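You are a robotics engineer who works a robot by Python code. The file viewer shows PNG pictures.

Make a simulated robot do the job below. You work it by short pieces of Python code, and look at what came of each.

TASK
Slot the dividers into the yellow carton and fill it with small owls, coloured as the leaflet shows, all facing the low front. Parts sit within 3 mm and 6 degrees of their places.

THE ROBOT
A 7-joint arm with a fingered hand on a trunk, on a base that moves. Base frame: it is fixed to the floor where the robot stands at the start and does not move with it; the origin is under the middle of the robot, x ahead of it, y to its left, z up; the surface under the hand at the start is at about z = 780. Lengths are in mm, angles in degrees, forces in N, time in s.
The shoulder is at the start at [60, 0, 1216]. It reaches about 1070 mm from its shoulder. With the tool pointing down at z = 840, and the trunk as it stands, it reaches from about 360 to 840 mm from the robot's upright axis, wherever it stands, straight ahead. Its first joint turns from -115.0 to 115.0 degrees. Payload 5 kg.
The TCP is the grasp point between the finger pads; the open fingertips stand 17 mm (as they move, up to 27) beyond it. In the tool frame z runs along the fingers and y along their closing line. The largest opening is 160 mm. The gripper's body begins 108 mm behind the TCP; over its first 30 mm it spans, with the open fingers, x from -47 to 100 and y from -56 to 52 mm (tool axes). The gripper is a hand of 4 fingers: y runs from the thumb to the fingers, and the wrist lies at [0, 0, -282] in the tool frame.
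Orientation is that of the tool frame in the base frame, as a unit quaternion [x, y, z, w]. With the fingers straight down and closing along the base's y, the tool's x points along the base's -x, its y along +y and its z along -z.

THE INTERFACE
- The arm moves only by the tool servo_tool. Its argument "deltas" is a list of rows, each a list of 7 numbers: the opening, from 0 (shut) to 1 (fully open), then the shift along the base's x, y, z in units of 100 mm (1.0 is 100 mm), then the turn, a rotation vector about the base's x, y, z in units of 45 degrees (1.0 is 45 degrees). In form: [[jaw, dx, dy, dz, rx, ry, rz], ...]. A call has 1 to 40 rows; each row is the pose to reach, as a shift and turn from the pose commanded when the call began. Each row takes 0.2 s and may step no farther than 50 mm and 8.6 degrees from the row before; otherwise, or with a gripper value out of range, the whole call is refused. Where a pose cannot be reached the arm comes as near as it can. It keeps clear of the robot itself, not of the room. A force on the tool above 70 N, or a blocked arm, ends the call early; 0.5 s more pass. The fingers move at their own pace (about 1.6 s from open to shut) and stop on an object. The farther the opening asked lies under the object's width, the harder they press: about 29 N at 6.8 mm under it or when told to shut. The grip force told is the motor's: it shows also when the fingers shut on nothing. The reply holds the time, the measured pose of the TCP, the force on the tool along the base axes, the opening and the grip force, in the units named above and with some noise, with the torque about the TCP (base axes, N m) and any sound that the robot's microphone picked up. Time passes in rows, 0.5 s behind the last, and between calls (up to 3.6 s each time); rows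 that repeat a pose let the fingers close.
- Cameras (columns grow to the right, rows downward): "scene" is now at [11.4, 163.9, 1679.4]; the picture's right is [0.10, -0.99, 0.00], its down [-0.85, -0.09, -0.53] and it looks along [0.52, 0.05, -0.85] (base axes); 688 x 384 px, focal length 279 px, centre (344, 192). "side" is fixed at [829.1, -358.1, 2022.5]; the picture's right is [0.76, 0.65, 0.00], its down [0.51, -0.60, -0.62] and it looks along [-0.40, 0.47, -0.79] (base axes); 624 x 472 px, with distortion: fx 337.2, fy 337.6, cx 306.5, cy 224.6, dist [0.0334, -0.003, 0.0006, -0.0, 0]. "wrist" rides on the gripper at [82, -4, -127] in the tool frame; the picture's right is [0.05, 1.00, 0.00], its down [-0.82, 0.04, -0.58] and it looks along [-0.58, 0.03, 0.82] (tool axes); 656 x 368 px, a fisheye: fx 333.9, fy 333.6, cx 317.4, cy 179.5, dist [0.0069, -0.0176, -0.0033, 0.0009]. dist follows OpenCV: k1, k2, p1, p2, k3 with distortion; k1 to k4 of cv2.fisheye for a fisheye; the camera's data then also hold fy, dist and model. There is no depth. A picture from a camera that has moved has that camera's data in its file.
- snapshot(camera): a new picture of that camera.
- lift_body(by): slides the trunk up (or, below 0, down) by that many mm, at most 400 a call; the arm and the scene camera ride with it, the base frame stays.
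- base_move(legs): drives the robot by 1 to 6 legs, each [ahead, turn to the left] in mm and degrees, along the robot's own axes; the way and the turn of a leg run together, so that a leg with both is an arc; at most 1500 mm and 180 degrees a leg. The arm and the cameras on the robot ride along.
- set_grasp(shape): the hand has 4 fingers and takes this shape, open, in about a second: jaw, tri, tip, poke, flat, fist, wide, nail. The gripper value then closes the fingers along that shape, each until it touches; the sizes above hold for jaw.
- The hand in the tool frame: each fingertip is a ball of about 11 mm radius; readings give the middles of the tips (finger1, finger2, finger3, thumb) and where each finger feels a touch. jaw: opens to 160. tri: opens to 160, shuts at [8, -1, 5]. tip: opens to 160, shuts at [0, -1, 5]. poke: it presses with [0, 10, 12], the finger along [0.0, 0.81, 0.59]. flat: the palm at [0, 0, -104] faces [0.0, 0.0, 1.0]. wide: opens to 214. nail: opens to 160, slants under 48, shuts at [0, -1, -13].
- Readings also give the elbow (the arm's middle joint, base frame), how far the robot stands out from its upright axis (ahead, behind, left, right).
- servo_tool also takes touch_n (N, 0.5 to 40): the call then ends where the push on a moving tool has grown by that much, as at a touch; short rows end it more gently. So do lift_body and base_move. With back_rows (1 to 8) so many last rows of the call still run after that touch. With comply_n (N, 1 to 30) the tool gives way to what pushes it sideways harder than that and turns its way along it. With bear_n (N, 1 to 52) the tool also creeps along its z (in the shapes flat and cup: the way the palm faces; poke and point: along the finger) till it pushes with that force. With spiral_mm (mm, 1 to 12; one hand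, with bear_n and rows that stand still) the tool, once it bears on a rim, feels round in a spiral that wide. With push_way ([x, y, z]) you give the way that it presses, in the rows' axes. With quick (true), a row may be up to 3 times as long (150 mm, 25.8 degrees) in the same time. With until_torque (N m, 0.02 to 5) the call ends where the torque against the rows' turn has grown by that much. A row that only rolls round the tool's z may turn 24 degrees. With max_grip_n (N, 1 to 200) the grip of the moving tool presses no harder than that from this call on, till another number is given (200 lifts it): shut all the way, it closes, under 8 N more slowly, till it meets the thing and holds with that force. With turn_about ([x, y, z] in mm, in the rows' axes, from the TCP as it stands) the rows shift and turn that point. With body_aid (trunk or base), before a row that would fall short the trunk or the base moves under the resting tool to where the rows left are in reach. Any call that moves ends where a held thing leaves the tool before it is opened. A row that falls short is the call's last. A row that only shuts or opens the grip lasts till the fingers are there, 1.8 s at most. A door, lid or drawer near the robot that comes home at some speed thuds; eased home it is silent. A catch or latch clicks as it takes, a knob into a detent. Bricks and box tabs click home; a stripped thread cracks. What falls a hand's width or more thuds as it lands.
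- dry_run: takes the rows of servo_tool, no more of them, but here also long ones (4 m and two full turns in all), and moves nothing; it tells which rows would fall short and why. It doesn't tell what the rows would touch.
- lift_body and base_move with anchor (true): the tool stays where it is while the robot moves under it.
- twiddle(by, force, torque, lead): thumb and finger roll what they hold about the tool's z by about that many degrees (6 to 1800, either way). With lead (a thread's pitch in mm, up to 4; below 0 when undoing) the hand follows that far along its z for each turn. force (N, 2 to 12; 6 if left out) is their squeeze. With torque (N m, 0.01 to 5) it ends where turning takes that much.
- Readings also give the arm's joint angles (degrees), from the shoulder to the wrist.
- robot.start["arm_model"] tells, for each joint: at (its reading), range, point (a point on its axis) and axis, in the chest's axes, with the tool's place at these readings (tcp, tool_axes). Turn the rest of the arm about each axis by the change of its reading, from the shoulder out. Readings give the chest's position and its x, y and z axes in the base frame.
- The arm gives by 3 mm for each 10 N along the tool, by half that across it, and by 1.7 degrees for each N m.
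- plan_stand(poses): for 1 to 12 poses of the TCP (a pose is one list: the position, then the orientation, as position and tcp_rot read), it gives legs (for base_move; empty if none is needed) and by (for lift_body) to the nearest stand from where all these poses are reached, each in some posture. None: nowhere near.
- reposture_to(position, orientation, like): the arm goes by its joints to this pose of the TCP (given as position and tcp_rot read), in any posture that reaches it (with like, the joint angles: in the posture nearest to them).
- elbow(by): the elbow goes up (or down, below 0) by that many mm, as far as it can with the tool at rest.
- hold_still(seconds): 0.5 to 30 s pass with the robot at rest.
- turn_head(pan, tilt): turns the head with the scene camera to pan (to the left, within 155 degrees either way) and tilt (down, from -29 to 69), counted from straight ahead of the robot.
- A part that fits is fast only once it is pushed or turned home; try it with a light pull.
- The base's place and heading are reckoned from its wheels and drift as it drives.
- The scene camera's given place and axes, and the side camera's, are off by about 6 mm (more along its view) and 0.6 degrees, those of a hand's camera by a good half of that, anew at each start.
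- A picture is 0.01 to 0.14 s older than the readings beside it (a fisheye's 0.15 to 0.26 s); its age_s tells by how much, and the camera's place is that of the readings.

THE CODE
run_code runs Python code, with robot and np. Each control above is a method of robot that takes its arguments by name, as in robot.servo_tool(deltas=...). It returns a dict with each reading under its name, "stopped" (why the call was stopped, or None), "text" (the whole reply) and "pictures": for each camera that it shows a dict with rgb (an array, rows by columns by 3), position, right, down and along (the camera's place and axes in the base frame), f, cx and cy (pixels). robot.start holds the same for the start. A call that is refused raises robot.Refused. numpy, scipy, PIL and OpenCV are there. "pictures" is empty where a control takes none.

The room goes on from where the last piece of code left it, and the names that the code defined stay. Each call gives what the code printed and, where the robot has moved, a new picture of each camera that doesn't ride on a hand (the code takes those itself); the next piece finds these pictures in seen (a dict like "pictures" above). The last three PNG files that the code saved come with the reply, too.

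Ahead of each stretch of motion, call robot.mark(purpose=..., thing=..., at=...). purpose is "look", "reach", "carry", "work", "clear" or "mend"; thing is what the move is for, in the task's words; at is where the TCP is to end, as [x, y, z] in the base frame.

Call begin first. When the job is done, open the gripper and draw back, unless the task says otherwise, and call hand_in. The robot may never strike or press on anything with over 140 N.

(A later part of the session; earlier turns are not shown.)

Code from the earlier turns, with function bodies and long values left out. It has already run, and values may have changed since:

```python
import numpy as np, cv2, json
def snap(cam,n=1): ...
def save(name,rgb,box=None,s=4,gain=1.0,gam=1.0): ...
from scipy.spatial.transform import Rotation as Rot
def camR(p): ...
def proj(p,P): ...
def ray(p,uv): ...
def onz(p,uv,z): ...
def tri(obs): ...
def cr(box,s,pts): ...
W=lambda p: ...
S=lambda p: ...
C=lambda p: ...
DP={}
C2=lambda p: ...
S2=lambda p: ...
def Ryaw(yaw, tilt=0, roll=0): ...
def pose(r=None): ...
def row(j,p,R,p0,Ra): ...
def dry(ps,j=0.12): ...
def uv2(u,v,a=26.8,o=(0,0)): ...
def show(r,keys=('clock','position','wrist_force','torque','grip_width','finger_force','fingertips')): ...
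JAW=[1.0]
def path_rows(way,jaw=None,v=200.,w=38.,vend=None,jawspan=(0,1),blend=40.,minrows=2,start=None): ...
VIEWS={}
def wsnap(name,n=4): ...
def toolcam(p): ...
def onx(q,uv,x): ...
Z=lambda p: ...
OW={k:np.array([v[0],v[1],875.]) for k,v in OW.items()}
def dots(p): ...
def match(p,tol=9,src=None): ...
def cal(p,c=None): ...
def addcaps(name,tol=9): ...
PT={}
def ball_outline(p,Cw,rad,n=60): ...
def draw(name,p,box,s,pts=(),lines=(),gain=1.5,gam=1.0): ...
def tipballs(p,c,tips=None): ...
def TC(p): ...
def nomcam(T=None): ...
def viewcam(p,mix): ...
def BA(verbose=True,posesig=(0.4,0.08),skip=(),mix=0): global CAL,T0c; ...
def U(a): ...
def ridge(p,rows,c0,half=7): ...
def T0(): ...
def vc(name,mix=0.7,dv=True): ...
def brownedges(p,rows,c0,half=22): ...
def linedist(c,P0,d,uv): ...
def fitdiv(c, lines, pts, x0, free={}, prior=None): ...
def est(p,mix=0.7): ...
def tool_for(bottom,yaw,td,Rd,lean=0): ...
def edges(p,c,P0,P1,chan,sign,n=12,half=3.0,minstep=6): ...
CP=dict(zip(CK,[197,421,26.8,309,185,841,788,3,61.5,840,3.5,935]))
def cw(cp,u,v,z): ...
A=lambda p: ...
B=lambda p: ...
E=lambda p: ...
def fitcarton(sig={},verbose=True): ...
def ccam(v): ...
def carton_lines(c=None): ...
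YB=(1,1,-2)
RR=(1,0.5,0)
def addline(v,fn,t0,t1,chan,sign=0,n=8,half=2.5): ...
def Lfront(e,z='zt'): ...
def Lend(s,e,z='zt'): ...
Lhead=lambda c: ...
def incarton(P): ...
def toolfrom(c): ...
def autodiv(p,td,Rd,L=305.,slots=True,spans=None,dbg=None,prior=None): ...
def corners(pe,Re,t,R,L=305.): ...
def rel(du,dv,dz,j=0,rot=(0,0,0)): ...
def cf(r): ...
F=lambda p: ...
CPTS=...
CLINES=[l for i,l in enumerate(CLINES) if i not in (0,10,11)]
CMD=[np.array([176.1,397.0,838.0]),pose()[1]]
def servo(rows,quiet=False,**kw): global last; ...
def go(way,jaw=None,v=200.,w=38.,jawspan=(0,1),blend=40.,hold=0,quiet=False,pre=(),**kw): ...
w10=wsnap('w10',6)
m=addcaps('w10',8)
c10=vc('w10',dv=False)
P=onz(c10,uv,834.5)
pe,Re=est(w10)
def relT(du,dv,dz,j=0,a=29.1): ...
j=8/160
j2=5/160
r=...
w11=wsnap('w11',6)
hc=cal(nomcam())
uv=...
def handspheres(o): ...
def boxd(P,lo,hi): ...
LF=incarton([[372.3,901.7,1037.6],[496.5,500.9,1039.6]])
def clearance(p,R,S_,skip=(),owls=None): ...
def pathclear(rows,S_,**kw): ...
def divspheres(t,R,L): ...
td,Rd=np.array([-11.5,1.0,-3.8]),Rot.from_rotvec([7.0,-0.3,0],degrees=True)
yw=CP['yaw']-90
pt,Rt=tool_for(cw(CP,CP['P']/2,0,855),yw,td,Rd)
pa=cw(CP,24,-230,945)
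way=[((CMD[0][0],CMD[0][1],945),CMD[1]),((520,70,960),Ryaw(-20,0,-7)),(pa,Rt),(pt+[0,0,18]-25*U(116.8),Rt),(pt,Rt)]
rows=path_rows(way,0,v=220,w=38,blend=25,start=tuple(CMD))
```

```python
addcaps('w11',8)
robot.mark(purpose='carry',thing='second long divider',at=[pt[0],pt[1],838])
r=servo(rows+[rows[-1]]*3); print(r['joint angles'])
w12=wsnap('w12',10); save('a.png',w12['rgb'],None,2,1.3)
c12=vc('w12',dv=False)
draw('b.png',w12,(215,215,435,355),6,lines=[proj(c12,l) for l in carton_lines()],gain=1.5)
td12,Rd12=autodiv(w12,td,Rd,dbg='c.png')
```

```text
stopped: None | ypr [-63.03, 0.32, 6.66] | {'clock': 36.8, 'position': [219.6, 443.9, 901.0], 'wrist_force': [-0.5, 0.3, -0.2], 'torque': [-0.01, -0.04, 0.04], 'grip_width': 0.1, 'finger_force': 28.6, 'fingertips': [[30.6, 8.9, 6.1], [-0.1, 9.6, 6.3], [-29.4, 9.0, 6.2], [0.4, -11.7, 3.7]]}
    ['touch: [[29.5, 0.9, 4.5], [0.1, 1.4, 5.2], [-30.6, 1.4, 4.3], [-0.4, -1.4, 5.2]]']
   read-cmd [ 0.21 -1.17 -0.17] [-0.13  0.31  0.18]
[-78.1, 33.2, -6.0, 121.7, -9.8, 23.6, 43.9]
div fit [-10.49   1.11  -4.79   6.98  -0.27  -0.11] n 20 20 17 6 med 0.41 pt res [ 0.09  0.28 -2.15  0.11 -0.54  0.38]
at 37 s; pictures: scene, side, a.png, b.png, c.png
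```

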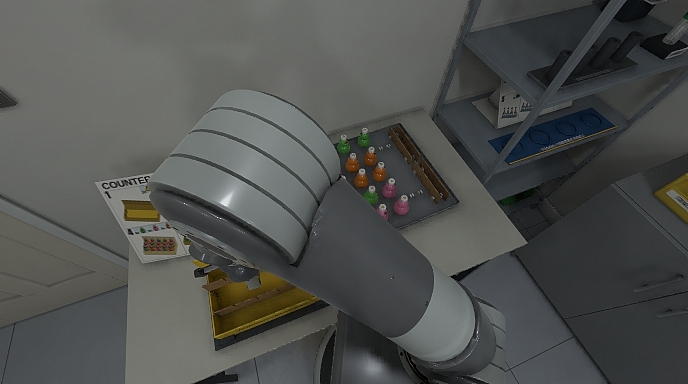

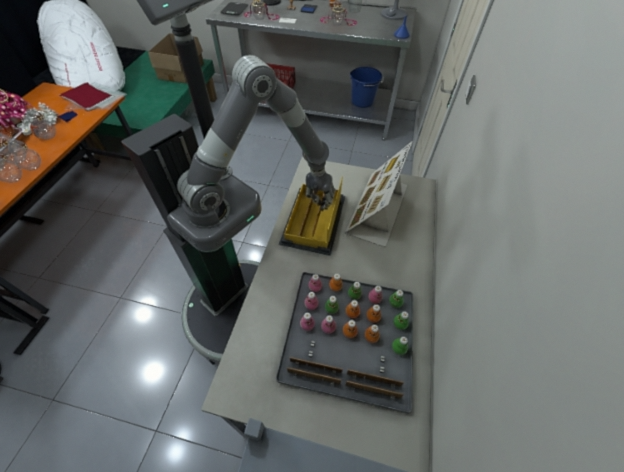

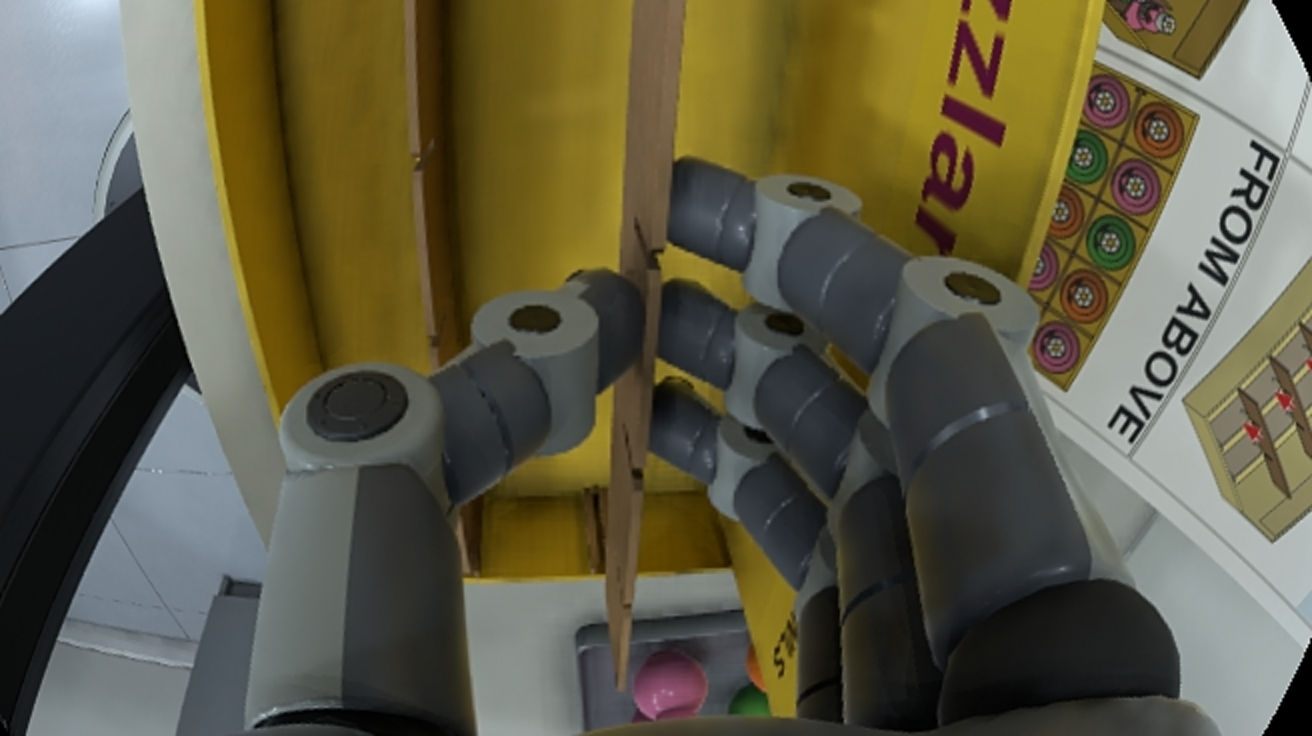

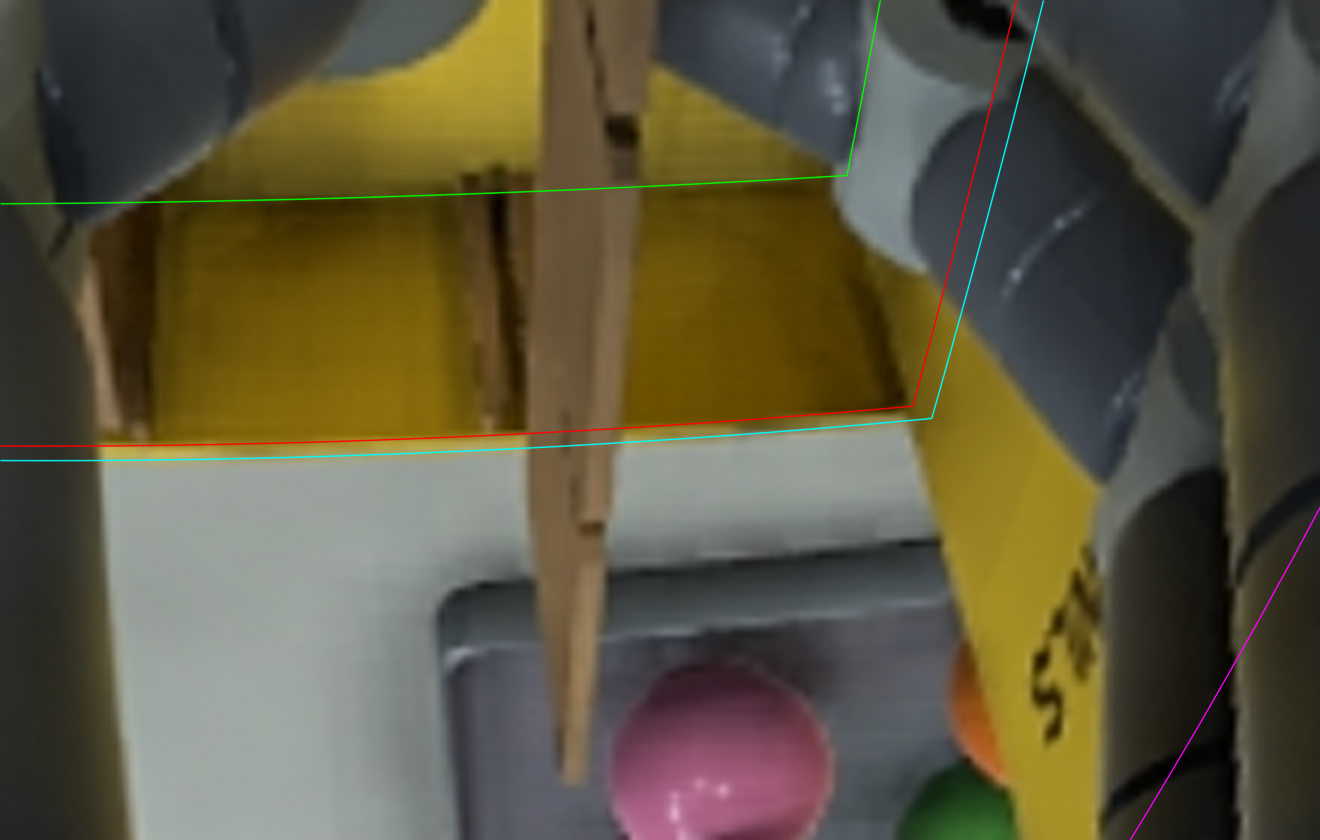

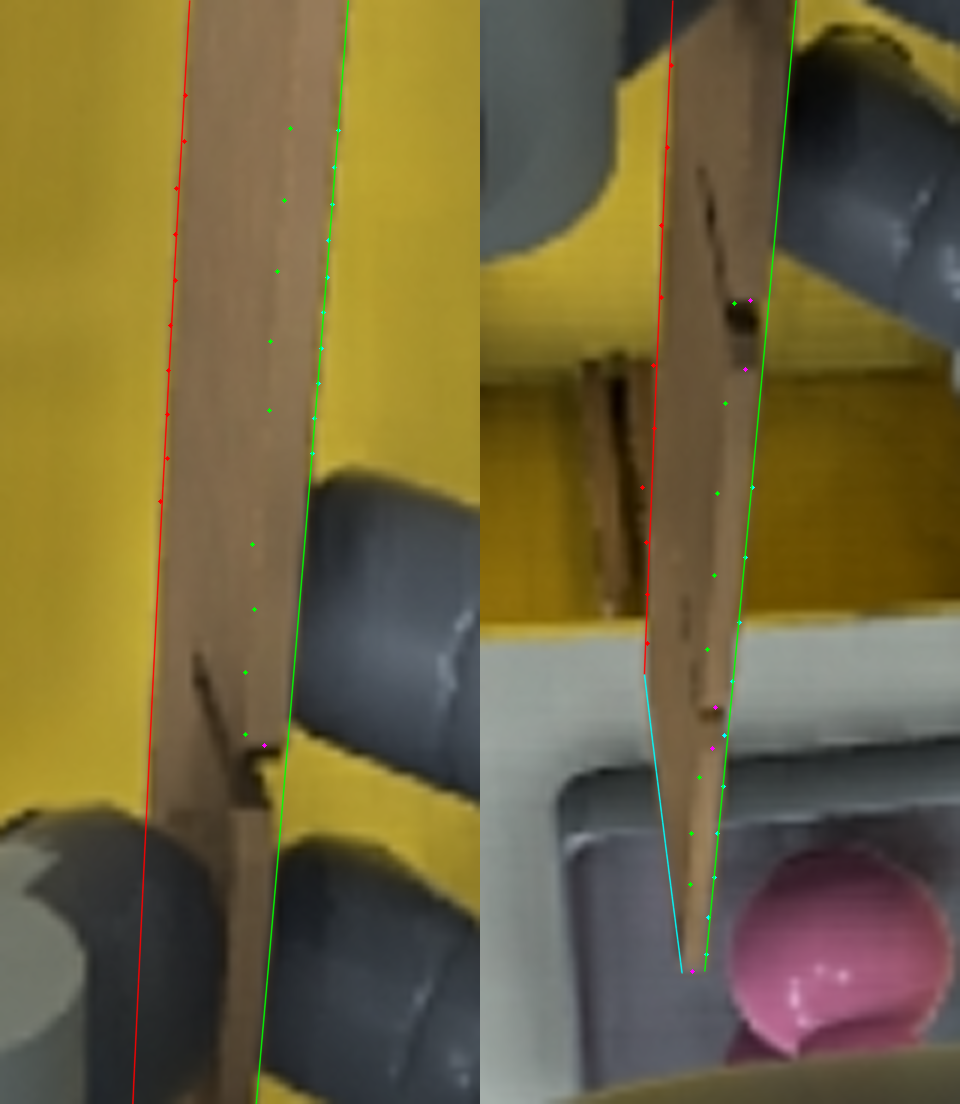

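```python
G=lambda p:cr((215,215),6,p)
CPTS+=[('w12',lambda c:(c['P']/2-c['go'],-c['Li']/2+2.5,c['zg']),G((490,424)),0.5),('w12',lambda c:(-c['P']/2+c['go'],-c['Li']/2+2.5,c['zg']),G((140,432)),0.5),
 ('w12',lambda c:(c['Di']/2,-c['Li']/2,c['zt']),G((905,410)),0.7),('w12',lambda c:(c['P']/2,-c['Li']/2+5,c['zf']),G((497,173)),0.7)]
e=[addline('w12',Lend(-1,0),0.4,0.6,RR,0),addline('w12',Lend(-1,0),0.76,0.97,RR,0),addline('w12',Lend(-1,1),0.37,0.62,YB,0),addline('w12',Lend(-1,1),0.76,0.97,YB,0),addline('w12',Lend(-1,0,'zf'),0.42,0.6,RR,0),addline('w12',Lfront(1),0.35,0.7,YB,0,half=3.5),addline('w12',Lhead,0.58,0.68,YB,0,half=3.5)]
print([len(x) for x in e])
fitcarton({'w7':(1.2,0.15)})
pe,Re=toolfrom(ccam('w12')); print(pe,CMD[0])
print(corners(pe,Re,td12,Rd12))
p11=VIEWS['w11']; print([p11['R'].inv().apply(PT[k]-est(p11)[0]) for k in ('L2n','L2f')])
```

```text
[8, 7, 8, 8, 6, 8, 1]
cost 47.0 {'cx': (197.73, 0.4), 'cy': (421.0, 0.48), 'yaw': (26.63, 0.08), 'Li': (307.65, 1.2), 'Di': (183.08, 0.71), 'zt': (843.69, 0.62), 'zf': (792.5, 0.78), 'tw': (3.72, 0.11), 'P': (61.55, 0.18), 'zg': (843.4, 0.64), 'go': (4.51, 0.16), 'zh': (937.45, 0.88)}
w12 [-0.36  0.04 -0.23  0.03 -0.05 -0.18]
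w7 [-0.5   0.16 -0.3  -0.09  0.02 -0.02]
w8 [ 0.03 -0.51  0.32  0.08  0.04  0.09]
w9 [-0.38  0.28 -0.23 -0.04 -0.05  0.09]
[[1.1, 0.2], [0.2, 0.1], [-0.4, 0.8], [-1.2, 1.3], [-0.1, 0.6], [0.3, 0.7], [0.2, -0.1], [1.0, -1.3], [-0.0, 0.6], [-0.0, 0.5], [-0.2, 0.5], [-0.6, -0.1], [-0.3, -0.4], [0.3, -0.2], [-0.4, 0.5], [-0.3, -0.4], [1.1, -1.2], [0.2, -1.1], [0.2, -0.4], [-1.3, -0.1], [-1.1, -0.2], [-0.0, -0.2], [1.1, -0.2], [0.2, -0.1], [0.3, 0.1], [1.1, -0.4], [-0.5, -0.2]]
[(-0.3, 0.1, 8), (0.0, 0.2, 8), (0.2, 0.3, 8), (-0.3, 0.4, 7), (0.1, 0.6, 8), (0.3, 0.5, 8), (-0.3, 0.3, 8), (-0.3, 0.4, 8), (0.0, 0.1, 8), (-0.3, 0.4, 8), (0.1, 0.4, 8), (-0.2, 0.3, 8), (-0.1, 0.2, 8), (-0.1, 0.3, 8), (0.7, 0.5, 8), (-0.6, 0.5, 4), (1.3, 0.6, 4), (-0.1, 0.8, 4), (-0.1, 0.4, 8), (0.7, 1.4, 7), (0.2, 0.4, 8), (-0.1, 0.5, 8), (-0.6, 0.8, 6), (0.2, 0.4, 8)]
[219.71 444.22 900.47] [219.39 445.07 901.17]
[[  28.82  152.94  855.47]
 [  31.77 -152.05  855.12]
 [  29.22  152.88  905.47]
 [  32.17 -152.1   905.11]]
[array([140.75,   1.38,  -4.69]), array([-165.19,    0.47,   -4.41])]
at 37 s; pictures: none, as the robot has not moved
```

```python
def insert(du,dv,rot,depth,first=(-2,-5,-8,-11,-14,-18),step=5,touch=4,j=0):
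    zs=list(first)
    while zs[-1]-step>-depth+3: zs.append(zs[-1]-step)
    zs+=[-depth,-depth-3]
    rows=[rel(du*min(1,(i+1)/2),dv*min(1,(i+1)/2),z,j,np.array(rot)*min(1,(i+1)/2)) for i,z in enumerate(zs)]
    r=servo(rows,touch_n=touch); cf(r); return r
r=insert(0.55,0.3,(0,0,-0.5),63)
w13=wsnap('w13',6); save('a.png',w13['rgb'],None,2,1.3)
sd=snap('side',4); save('b.png',sd['rgb'],(275,170,355,260),11,1.4)
```

```text
stopped: stopped in row 16: the force on the tool changed by as much as was asked; the commanded pose now lies on the row's line, as far along as the tool got | ypr [-63.44, 0.44, 6.6] | {'clock': 40.8, 'position': [220.8, 446.7, 837.6], 'wrist_force': [-0.6, -0.8, 0.4], 'torque': [-0.04, -0.05, 0.0], 'grip_width': 0.1, 'finger_force': 29.5, 'fingertips': [[30.6, 8.9, 6.1], [-0.1, 9.6, 6.3], [-29.4, 9.0, 6.2], [0.4, -11.7, 3.7]]}
    ['touch: [[30.0, 1.3, 5.3], [0.8, 0.6, 4.8], [-30.2, 1.5, 4.2], [-0.3, -2.6, 5.4]]']
   read-cmd [1.06 1.12 0.03] [-0.05  0.42  0.28]
  carton frame: tcp [ 32.14  12.63 837.6 ] F [-0.89 -0.45  0.4 ] T [-0.06 -0.03  0.  ]
at 41 s; pictures: scene, side, a.png, b.png
```

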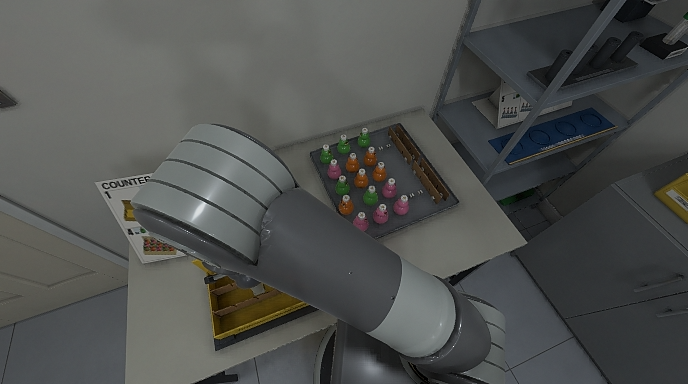

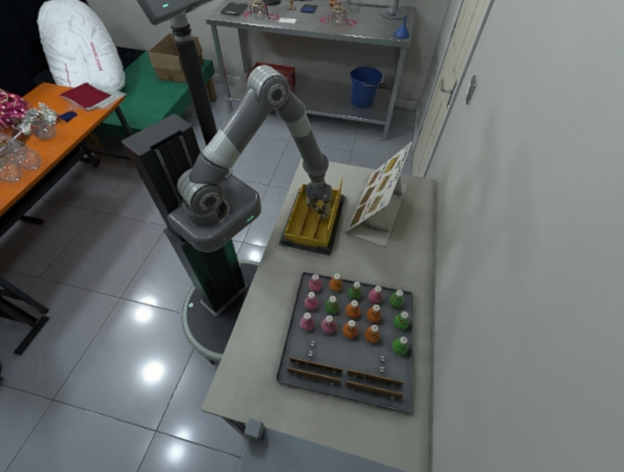

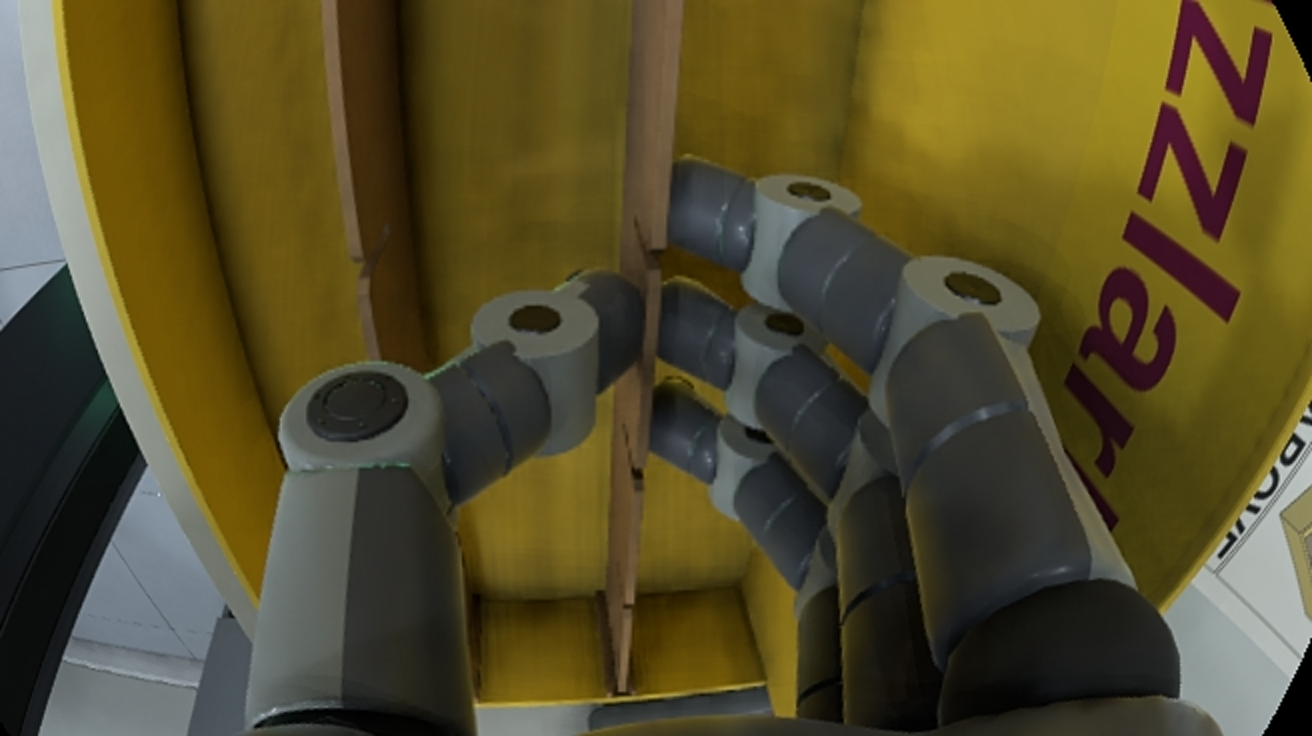

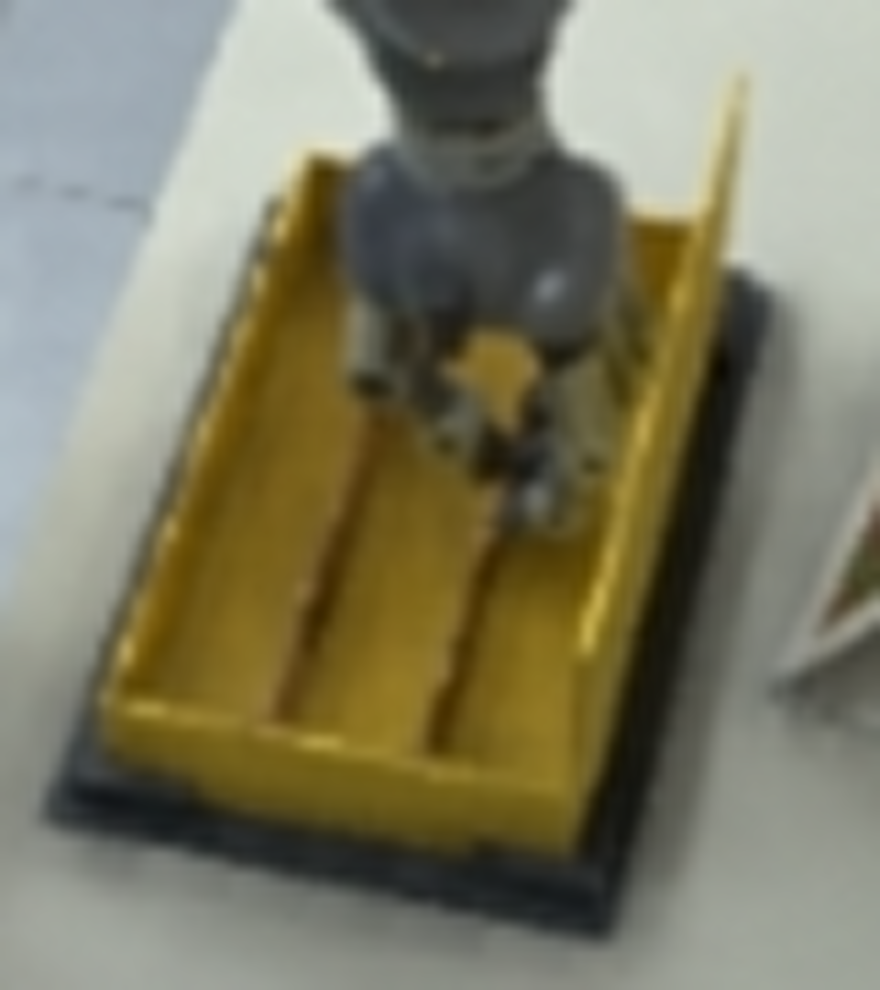

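```python
BA(False,mix=0.7)
for k in PT:
    if k in OW: OW[k]=PT[k].copy()
c0=vc('w0')
zt=834.3
SE={}
for k,uv in [('S1n',W((182,188))),('S3n',W((83,268))),('S2n',W((640,820))),('S4n',W((535,870))),('S1f',W((600,775))),('S3f',W((497,820))),('S2f',W((966,1222))),('S4f',W((870,1250)))]:
    SE[k]=onz(c0,uv,zt)[0]; print(k,SE[k],SE[k]@U(29.1),SE[k]@U(119.1),'BA',PT.get(k))
A=lambda p:cr((130,0),6,p)
for k,a in [('S1f',A((453,594))),('S3f',A((146,601))),('S2n',A((468,740))),('S4n',A((174,740))),('S2f',cr((210,180),9,(232,1028)))]:
    P=onz(vc('w3'),a,zt)[0]; print('w3',k,P@U(29.1),P@U(119.1))
H=lambda p:cr((225,285),8,p)
save('a.png',w13['rgb'],(160,95,360,165),7,2.0)
save('b.png',w13['rgb'],(225,285,405,365),8,2.0)
save('c.png',w10['rgb'],(140,0,280,200),6,2.0)
```

```text
cost 29.7 CAL [-2.66 -0.45 -0.29  0.32  0.41 -0.06] sd [0.44 0.4  0.76 0.1  0.11 0.15]
finger res [ 0.03 -0.03] [0.39 0.63]
w0 30 rms 0.3 dv [ 0.    0.07 -0.34 -0.06  0.01 -0.02] []
w1 23 rms 0.27 dv [ 0.13 -0.13  0.78  0.09  0.04  0.  ] []
w10 4 rms 0.08 dv [ 0.28  0.04 -0.25  0.01  0.05 -0.01] []
w11 3 rms 0.12 dv [ 0.07  0.36  0.4  -0.02 -0.02 -0.  ] []
w3 15 rms 0.15 dv [-0.36  0.2  -0.04 -0.02 -0.03  0.05] []
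w4 12 rms 0.14 dv [ 0.17  0.16 -0.4  -0.03 -0.    0.04] []
w5 5 rms 0.06 dv [-0.26 -0.18 -0.01  0.01 -0.04  0.02] []
w6 4 rms 0.08 dv [-0.12 -0.66  0.04  0.04  0.   -0.07] []
S1n [ 551.18 -123.14  834.3 ] 421.71716887305575 -375.650164718132 BA None
S3n [ 569.   -154.74  834.3 ] 421.9187436716785 -411.9258740740001 BA None
S2n [723.89 -25.91 834.3 ] 619.9182188724241 -374.6900729695796 BA [726.41 -26.81 831.17]
S4n [743.03 -57.84 834.3 ] 621.106180541416 -411.90414888549907 BA [738.85 -56.43 838.74]
S1f [709.83 -35.18 834.3 ] 603.1220929651661 -375.96058621568096 BA [709.96 -34.95 833.87]
S3f [726.42 -66.18 834.3 ] 602.5396525277572 -411.1059963377773 BA [727.45 -66.18 834.03]
S2f [882.04  61.27 834.3 ] 800.4952305361678 -375.4332291040983 BA [882.45  61.04 835.2 ]
S4f [899.49  29.68 834.3 ] 800.3822539215263 -411.5205346215904 BA [899.47  29.57 834.98]
w3 S1f 603.2637513591568 -375.5953532468269
w3 S3f 603.369612165048 -411.57570469488815
w3 S2n 620.1740383131844 -375.6342304472706
w3 S4n 620.1881814022324 -411.0445884465094
w3 S2f 802.493967137659 -376.1500078797044
at 41 s; pictures: a.png, b.png, c.png
```

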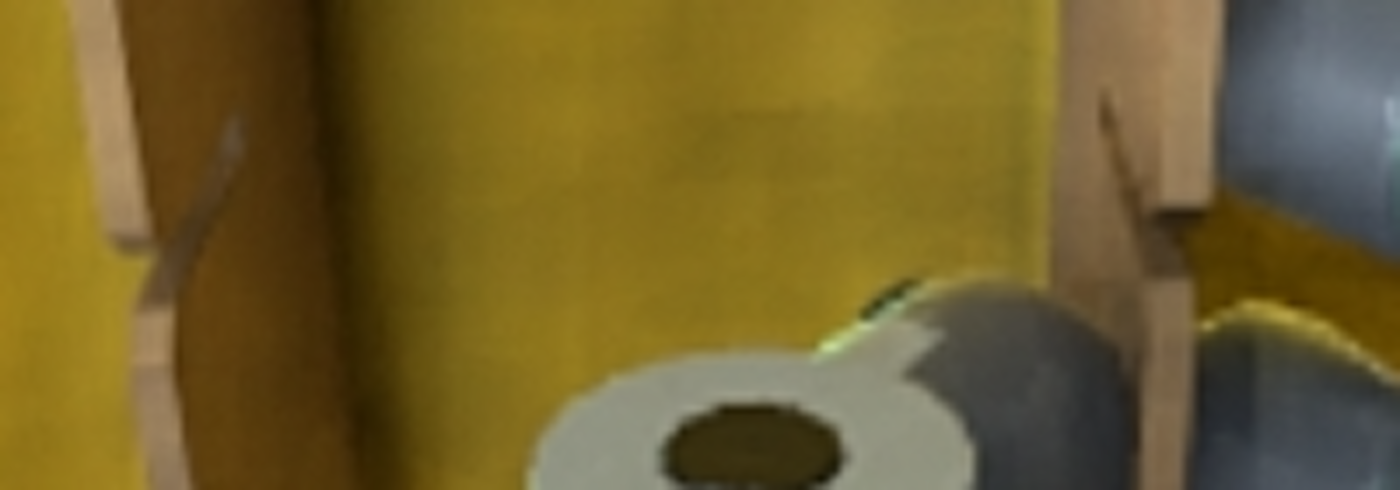

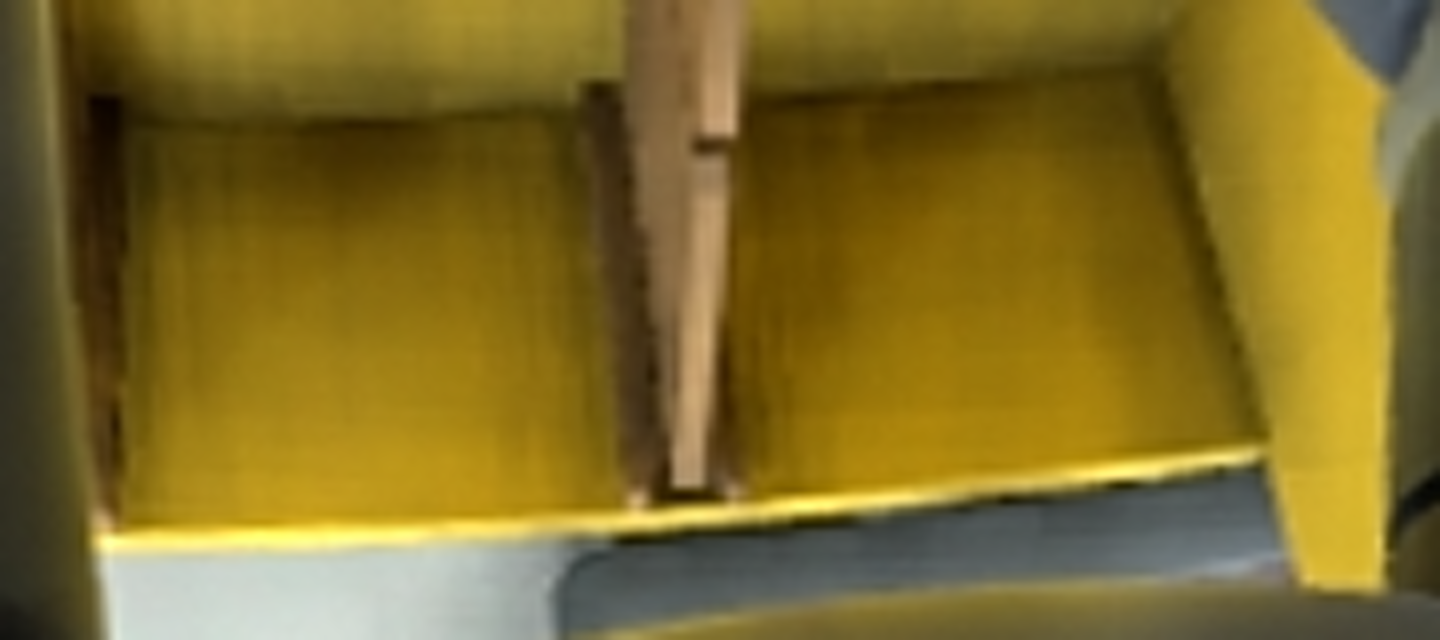

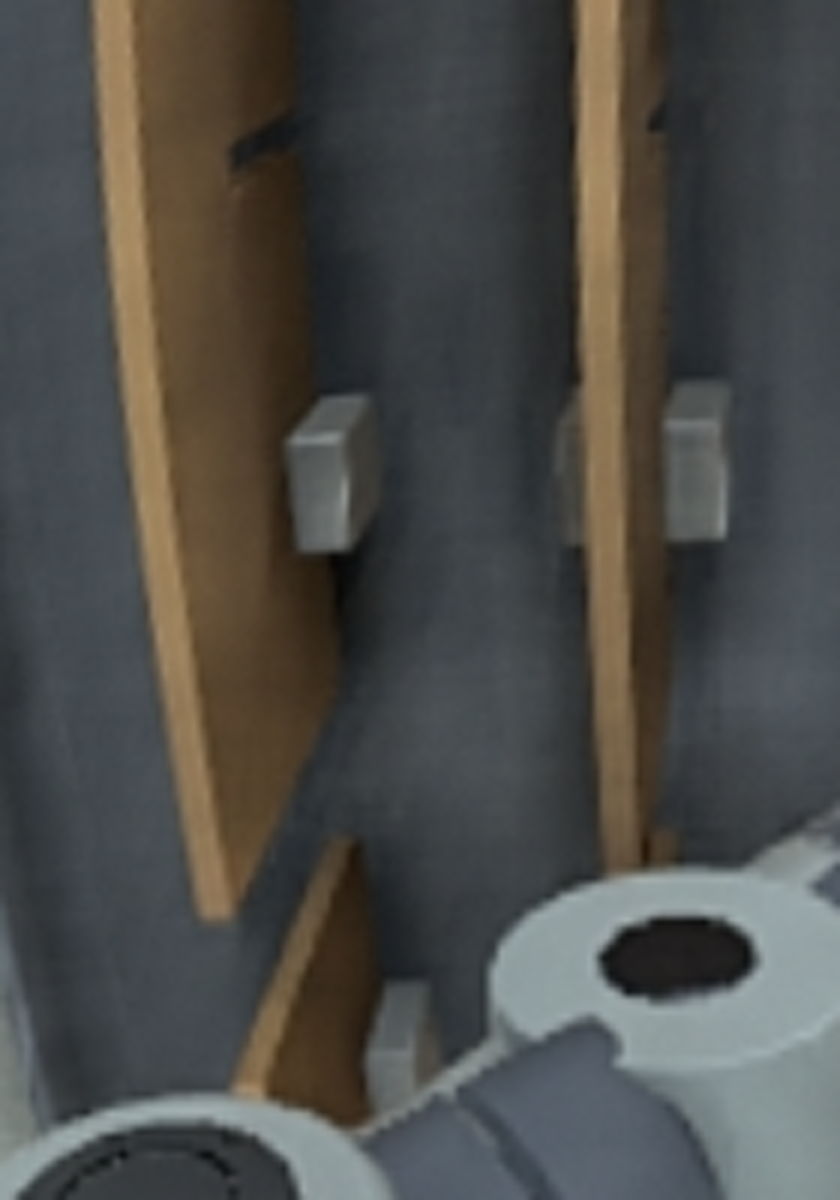

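```python
CPTS+=[('w13',lambda c:(-c['P']/2+c['go'],-c['Li']/2+2.5,c['zg']),H((105,520)),0.5),('w13',lambda c:(c['P']/2-c['go'],-c['Li']/2+2.5,c['zg']),H((638,499)),0.5),('w13',lambda c:(c['P']/2+c['go'],-c['Li']/2+2.5,c['zg']),H((735,491)),0.5),
 ('w13',lambda c:(c['Di']/2,-c['Li']/2,c['zt']),H((1263,444)),0.6),('w13',lambda c:(-c['P']/2+3.4,-c['Li']/2+5,c['zf']),H((105,98)),0.6),('w13',lambda c:(c['P']/2-3.4,-c['Li']/2+5,c['zf']),H((600,85)),0.6)]
CLINES+=[('w13',Lend(-1,0,'zf'),H([(200,127),(500,114),(800,96),(1100,74)])),('w13',Lend(-1,0),H([(200,531),(500,516),(850,489),(1200,451)]))]
addline('w13',Lfront(1),0.3,0.68,YB,0,half=4)
fitcarton({'w7':(1.2,0.15)},False)
A=lambda p:cr((160,95),7,p)
print(incarton(onz(ccam('w13'),A([(131,250),(154,305),(1183,208),(1166,277)]),842.3)))
print(incarton(onz(ccam('w13'),H([(686,487)]),842.3)),incarton(onz(ccam('w9'),H([(686,494)]),842.3)))
def T(u,v,z): return u*U(29.1)+v*U(119.1)+[0,0,z]
SD={'S3':(512.6,-411.5),'S1':(512.4,-377),'S4':(711,-411.4),'S2':(711,-375.7)}
g=T(SD['S3'][0]-14.5,SD['S3'][1]-0.8,853); Rg=Ryaw(29.1,0,-6.5)
j=8/160
p=CMD[0].copy()
way=[(p+[0,0,50]-3*U(26.6),CMD[1]),(cw(CP,0,-40,935),Ryaw(-52,0,-6.5)),(T(440,-150,945),Ryaw(0,0,-6.5)),(g+[0,0,62],Rg),(g,Rg)]
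JAW[0]=j; rows=[[j,0,0,0,0,0,0]]*2+path_rows(way,j,v=230,w=38,blend=25,start=tuple(CMD))
print(len(rows),pathclear(rows,handspheres(10)))
def split(rows,n):
    """two calls' rows: the second relative to the end of the first"""
    a=rows[:n]; e=np.array(a[-1]); Re_=Rot.from_rotvec(45*e[4:7],degrees=True)
    b=[[r_[0]]+list(np.array(r_[1:4])-e[1:4])+list((Rot.from_rotvec(45*np.array(r_[4:7]),degrees=True)*Re_.inv()).as_rotvec(degrees=True)/45) for r_ in rows[n:]]
    return a,b
robot.mark(purpose='clear',thing='second long divider',at=list(p+[0,0,45]))
r=go([(p+[0,0,42]-2*U(26.6),CMD[1])],v=120,pre=[[j,0,0,0,0,0,0]]*2)
way=[(cw(CP,10,-20,925),Ryaw(-58,0,-6.5))]+way[2:]
rows=path_rows(way,j,v=230,w=38,blend=25,start=tuple(CMD)); pc=pathclear(rows,handspheres(10)); print(pc)
assert pc['header'][0]>3 and pc['owl'][0]>15
robot.mark(purpose='reach',thing='first short divider',at=[g[0],g[1],831])
r=servo(rows+[rows[-1]]*3)
w14=wsnap('w14',6); save('a.png',w14['rgb'],None,2,1.5)
```

```text
cost 61.9 {'cx': (198.15, 0.35), 'cy': (421.08, 0.42), 'yaw': (26.66, 0.07), 'Li': (307.79, 1.14), 'Di': (183.33, 0.64), 'zt': (843.34, 0.52), 'zf': (792.31, 0.66), 'tw': (3.81, 0.11), 'P': (61.62, 0.18), 'zg': (843.1, 0.54), 'go': (4.57, 0.14), 'zh': (936.96, 0.83)}
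w12 [-0.13  0.   -0.11  0.04 -0.   -0.26]
w13 [-0.45  0.27 -0.48 -0.11 -0.07  0.1 ]
w7 [-0.88 -0.   -0.48 -0.08  0.05 -0.1 ]
w8 [-0.04 -0.63  0.43  0.09  0.02  0.07]
w9 [-0.65  0.17 -0.02 -0.04 -0.06  0.05]
[[-30.23  35.29 842.3 ]
 [-29.35  31.58 842.3 ]
 [ 31.87  36.22 842.3 ]
 [ 31.16  31.67 842.3 ]]
[[  31.36 -150.91  842.3 ]] [[-30.76 152.1  842.3 ]]
24 {'header': (3.2, 0.0), 'walls': (58.2, 0.0), 'leaflet': (61.5, 0.0), 'owl': (42.4, 18.0)}
stopped: None | ypr [-63.7, 0.26, 6.72] | {'clock': 43.1, 'position': [219.2, 445.2, 878.2], 'wrist_force': [0.3, -0.3, -0.2], 'torque': [0.01, 0.0, 0.0], 'grip_width': 6.5, 'finger_force': 0.1, 'fingertips': [[30.2, 14.5, 7.2], [0.5, 14.3, 6.6], [-30.5, 15.6, 5.8], [-0.2, -15.2, 3.8]]}
   read-cmd [ 1.24  0.51 -1.37] [-0.16  0.23  0.01]
{'header': (5.2, 0.0), 'walls': (69.5, 5.7), 'leaflet': (63.5, 0.0), 'owl': (42.4, 15.0)}
stopped: None | ypr [29.14, 0.14, 6.32] | {'clock': 48.0, 'position': [636.4, -118.1, 852.2], 'wrist_force': [-0.2, 0.2, -0.2], 'torque': [0.0, -0.02, 0.0], 'grip_width': 6.5, 'finger_force': 0.0, 'fingertips': [[30.2, 14.5, 7.2], [0.5, 14.3, 6.6], [-30.5, 15.6, 5.8], [-0.2, -15.2, 3.8]]}
   read-cmd [ 0.66 -0.09 -0.8 ] [-0.23  0.03  0.04]
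at 48 s; pictures: scene, side, a.png
```

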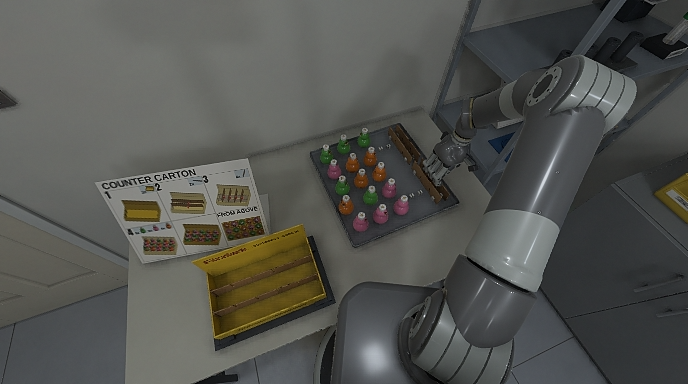

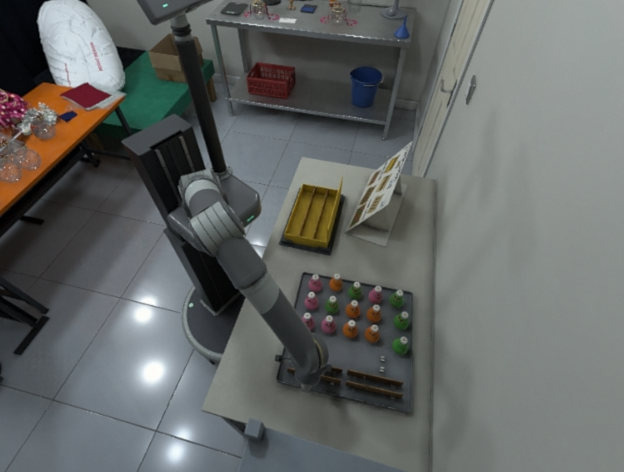

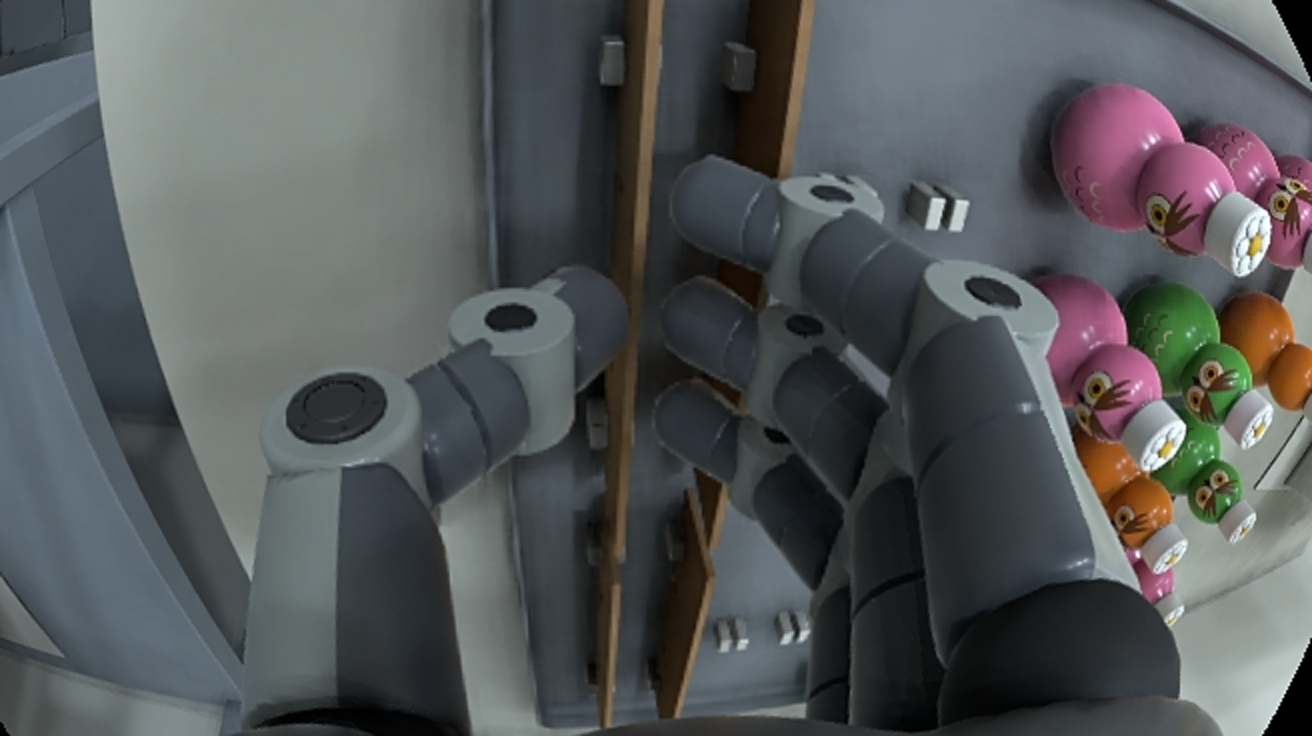

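```python
def edgeoff(name,rows,c0,z=834.3):
    p=VIEWS[name]; c=vc(name,dv=False); pe,Re=est(p)
    P=onz(c,ridge(p,rows,c0,5),z); return np.c_[(P-pe)@U(29.1),(P-pe)@U(119.1)]
o=edgeoff('w14',[10,40,70,100,230,250,268],lambda r:327-r*0.062); print(o, est(w14)[0]@U(29.1), CMD[0]@U(29.1))
print(addcaps('w14',8))
dv=np.median(o[:,1])-0.7; print(dv)
assert abs(dv)<2.5
j=8/160;j2=5/160
rows=[relT(0,dv*0.7,-4,j),relT(0,dv,-9,j),relT(0,dv,-14,j2),relT(0,dv,-18,j2),relT(0,dv,-20.5,j2),relT(0,dv,-21.2,j2)]
r=servo(rows,touch_n=5)
if not r['stopped']: r=servo([[0]*7]*3)
w15=wsnap('w15',6); save('a.png',w15['rgb'],None,2,1.5)
```

```text
[[-67.76  -0.13]
 [-54.38  -0.08]
 [-40.53  -0.18]
 [-25.96  -0.08]
 [ 55.82  -0.42]
 [ 73.45  -0.26]
 [ 91.35  -0.22]] 499.0462513105924 498.09999999999974
{'r1c1': array([628.97, 214.7 ,   2.27]), 'r2c0': array([626.84, 122.44,   3.9 ]), 'r2c1': array([582.16, 224.36,   3.24])}
-0.8777140261328873
stopped: None | ypr [28.99, 0.0, 6.39] | {'clock': 49.5, 'position': [637.5, -119.3, 830.0], 'wrist_force': [0.2, -0.9, 0.4], 'torque': [-0.02, 0.02, 0.01], 'grip_width': 5.3, 'finger_force': 0.1, 'fingertips': [[29.4, 12.9, 7.0], [-0.2, 13.7, 5.9], [-30.4, 13.5, 5.6], [-0.3, -15.1, 4.2]]}
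   read-cmd [ 1.33 -0.52 -1.8 ] [-0.1  -0.05 -0.11]
stopped: None | ypr [28.99, 0.03, 6.28] | {'clock': 50.7, 'position': [637.5, -119.2, 830.1], 'wrist_force': [0.3, 1.1, -0.3], 'torque': [0.03, 0.0, -0.01], 'grip_width': 0.0, 'finger_force': 28.7, 'fingertips': [[30.4, 8.6, 5.4], [0.4, 9.5, 6.1], [-29.5, 8.8, 5.2], [0.3, -10.7, 2.8]]}
    ['touch: [[30.3, 1.3, 4.6], [-0.9, 0.6, 4.3], [-30.3, 1.2, 4.3], [-0.6, -1.7, 4.6]]']
   read-cmd [ 1.33 -0.42 -1.7 ] [-0.21 -0.08 -0.11]
at 51 s; pictures: scene, side, a.png
```

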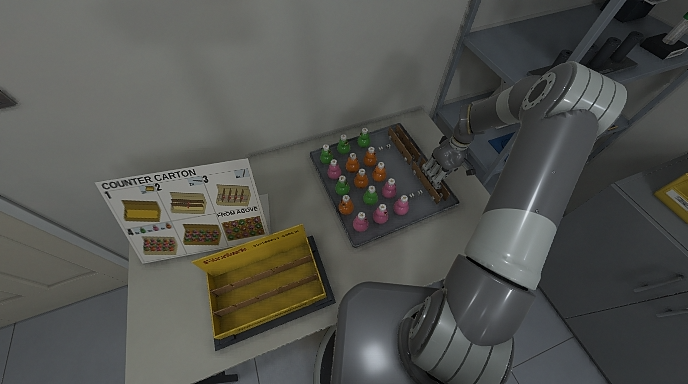

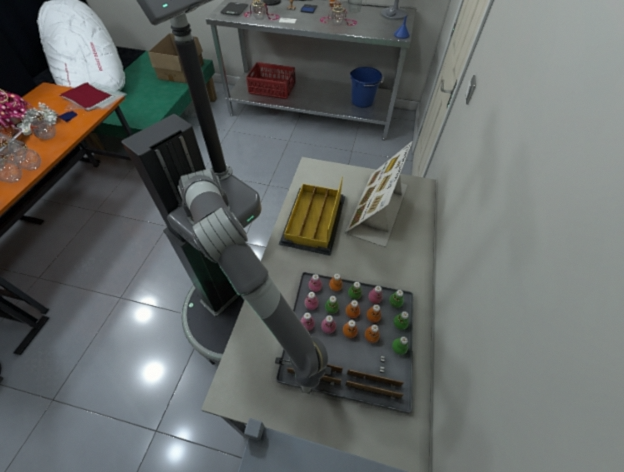

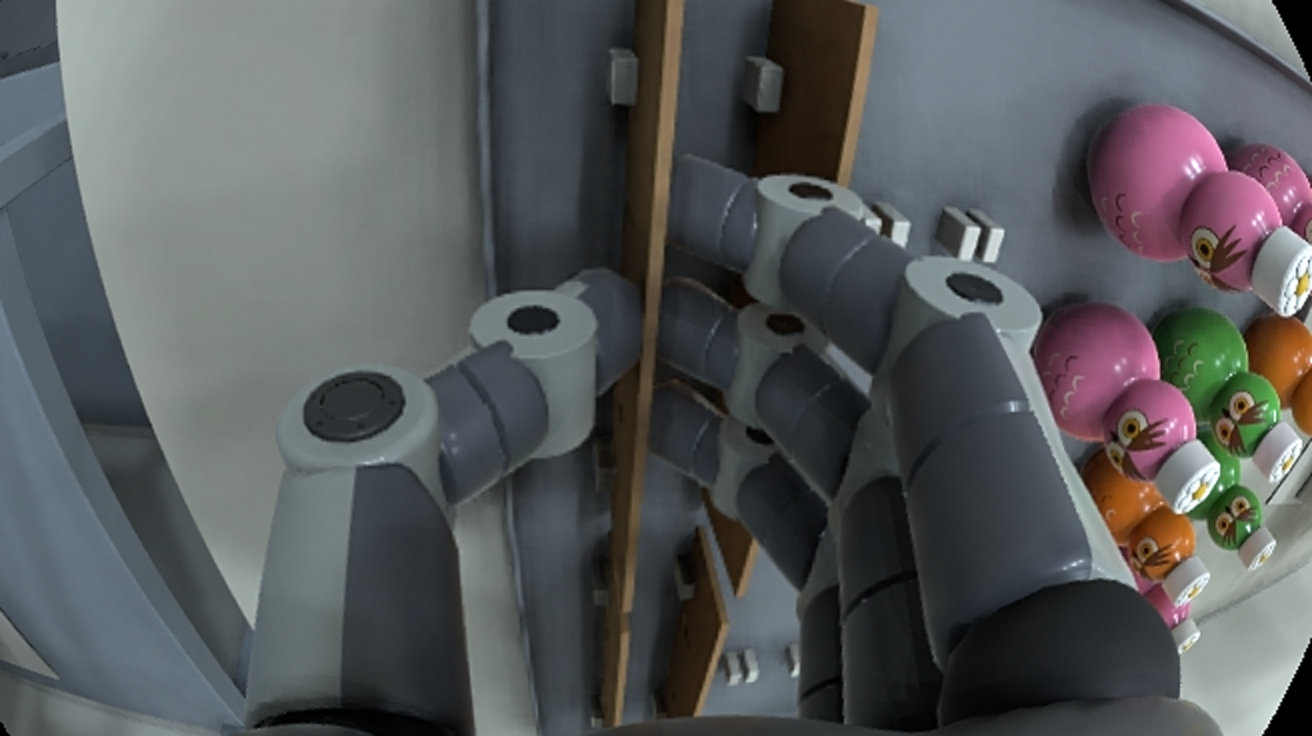

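```python
SL=181.5
def settle(a=0.35):
    p,R=pose(); CMD[0]=CMD[0]+a*(p-CMD[0]); CMD[1]=Rot.from_rotvec(a*(R*CMD[1].inv()).as_rotvec())*CMD[1]
settle(0.5)
addcaps('w15',8)
def carry_short(vslot,td,Rd,name):
    pt,Rt=tool_for(cw(CP,-2.0,vslot,853),CP['yaw'],td,Rd)
    p=CMD[0].copy(); vv=min(-175,vslot-110)
    way=[((p[0],p[1],948),CMD[1]),(cw(CP,-30,vv,948),Rt),(pt+[0,0,20]-22*U(CP['yaw']+90)-4*U(CP['yaw']),Rt),(pt,Rt)]
    rows=path_rows(way,0,v=230,w=38,blend=28,start=tuple(CMD))
    a=pathclear(rows,handspheres(0)); b=pathclear(rows,divspheres(td,Rd,SL)); print(len(rows),a,b)
    assert a['header'][0]>10 and b['owl'][0]>12 and b['header'][0]>0.5 and b['walls'][0]>5
    d=robot.dry_run(deltas=rows)['text']; assert d.startswith('every'),d
    robot.mark(purpose='carry',thing=name,at=[pt[0],pt[1],838])
    r=servo(rows+[rows[-1]]*3); return r
td,Rd=np.array([-13.6,1.0,-3.9]),Rot.from_rotvec([7.0,0,0],degrees=True)
r=carry_short(92.4+0.8,td,Rd,'first short divider')
w16=wsnap('w16',10); save('a.png',w16['rgb'],None,2,1.3)
c16=vc('w16',dv=False)
def grid_lines(c=None):
    c=c or CP; return [np.linspace(cw(c,s*c['P']/2+e,-152,842.3),cw(c,s*c['P']/2+e,152,842.3),40) for s in(1,-1) for e in(-1.5,1.5)]
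draw('b.png',w16,(160,0,480,368),3.5,lines=[proj(c16,l) for l in carton_lines()+grid_lines()],gain=1.5)
```

```text
24 {'header': (64.7, 24.0), 'walls': (57.6, 24.0), 'leaflet': (90.6, 24.0), 'owl': (57.3, 8.3)} {'header': (1.4, 24.0), 'walls': (8.2, 24.0), 'leaflet': (59.8, 24.0), 'owl': (27.0, 12.3)}
Traceback (most recent call last):
  File "code41", line 18, in <module>
    r=carry_short(92.4+0.8,td,Rd,'first short divider')
  File "code41", line 14, in carry_short
    d=robot.dry_run(deltas=rows)['text']; assert d.startswith('every'),d
                                                 ~~~~~~~~~~~~^^^^^^^^^
AssertionError: would fall short: row 17 (row 17: the arm would meet the robot's body; short by 40.0 mm and 0.0 degrees; another posture of the arm reaches the last pose; with body_aid the robot looks for a place from which the rows are in reach)
fingertips at the last pose, as now bent (base frame): [[111.0, 492.0, 894.0], [137.0, 506.0, 894.0], [164.0, 519.0, 895.0], [147.0, 488.0, 895.0]]
at 51 s; pictures: scene, side
```

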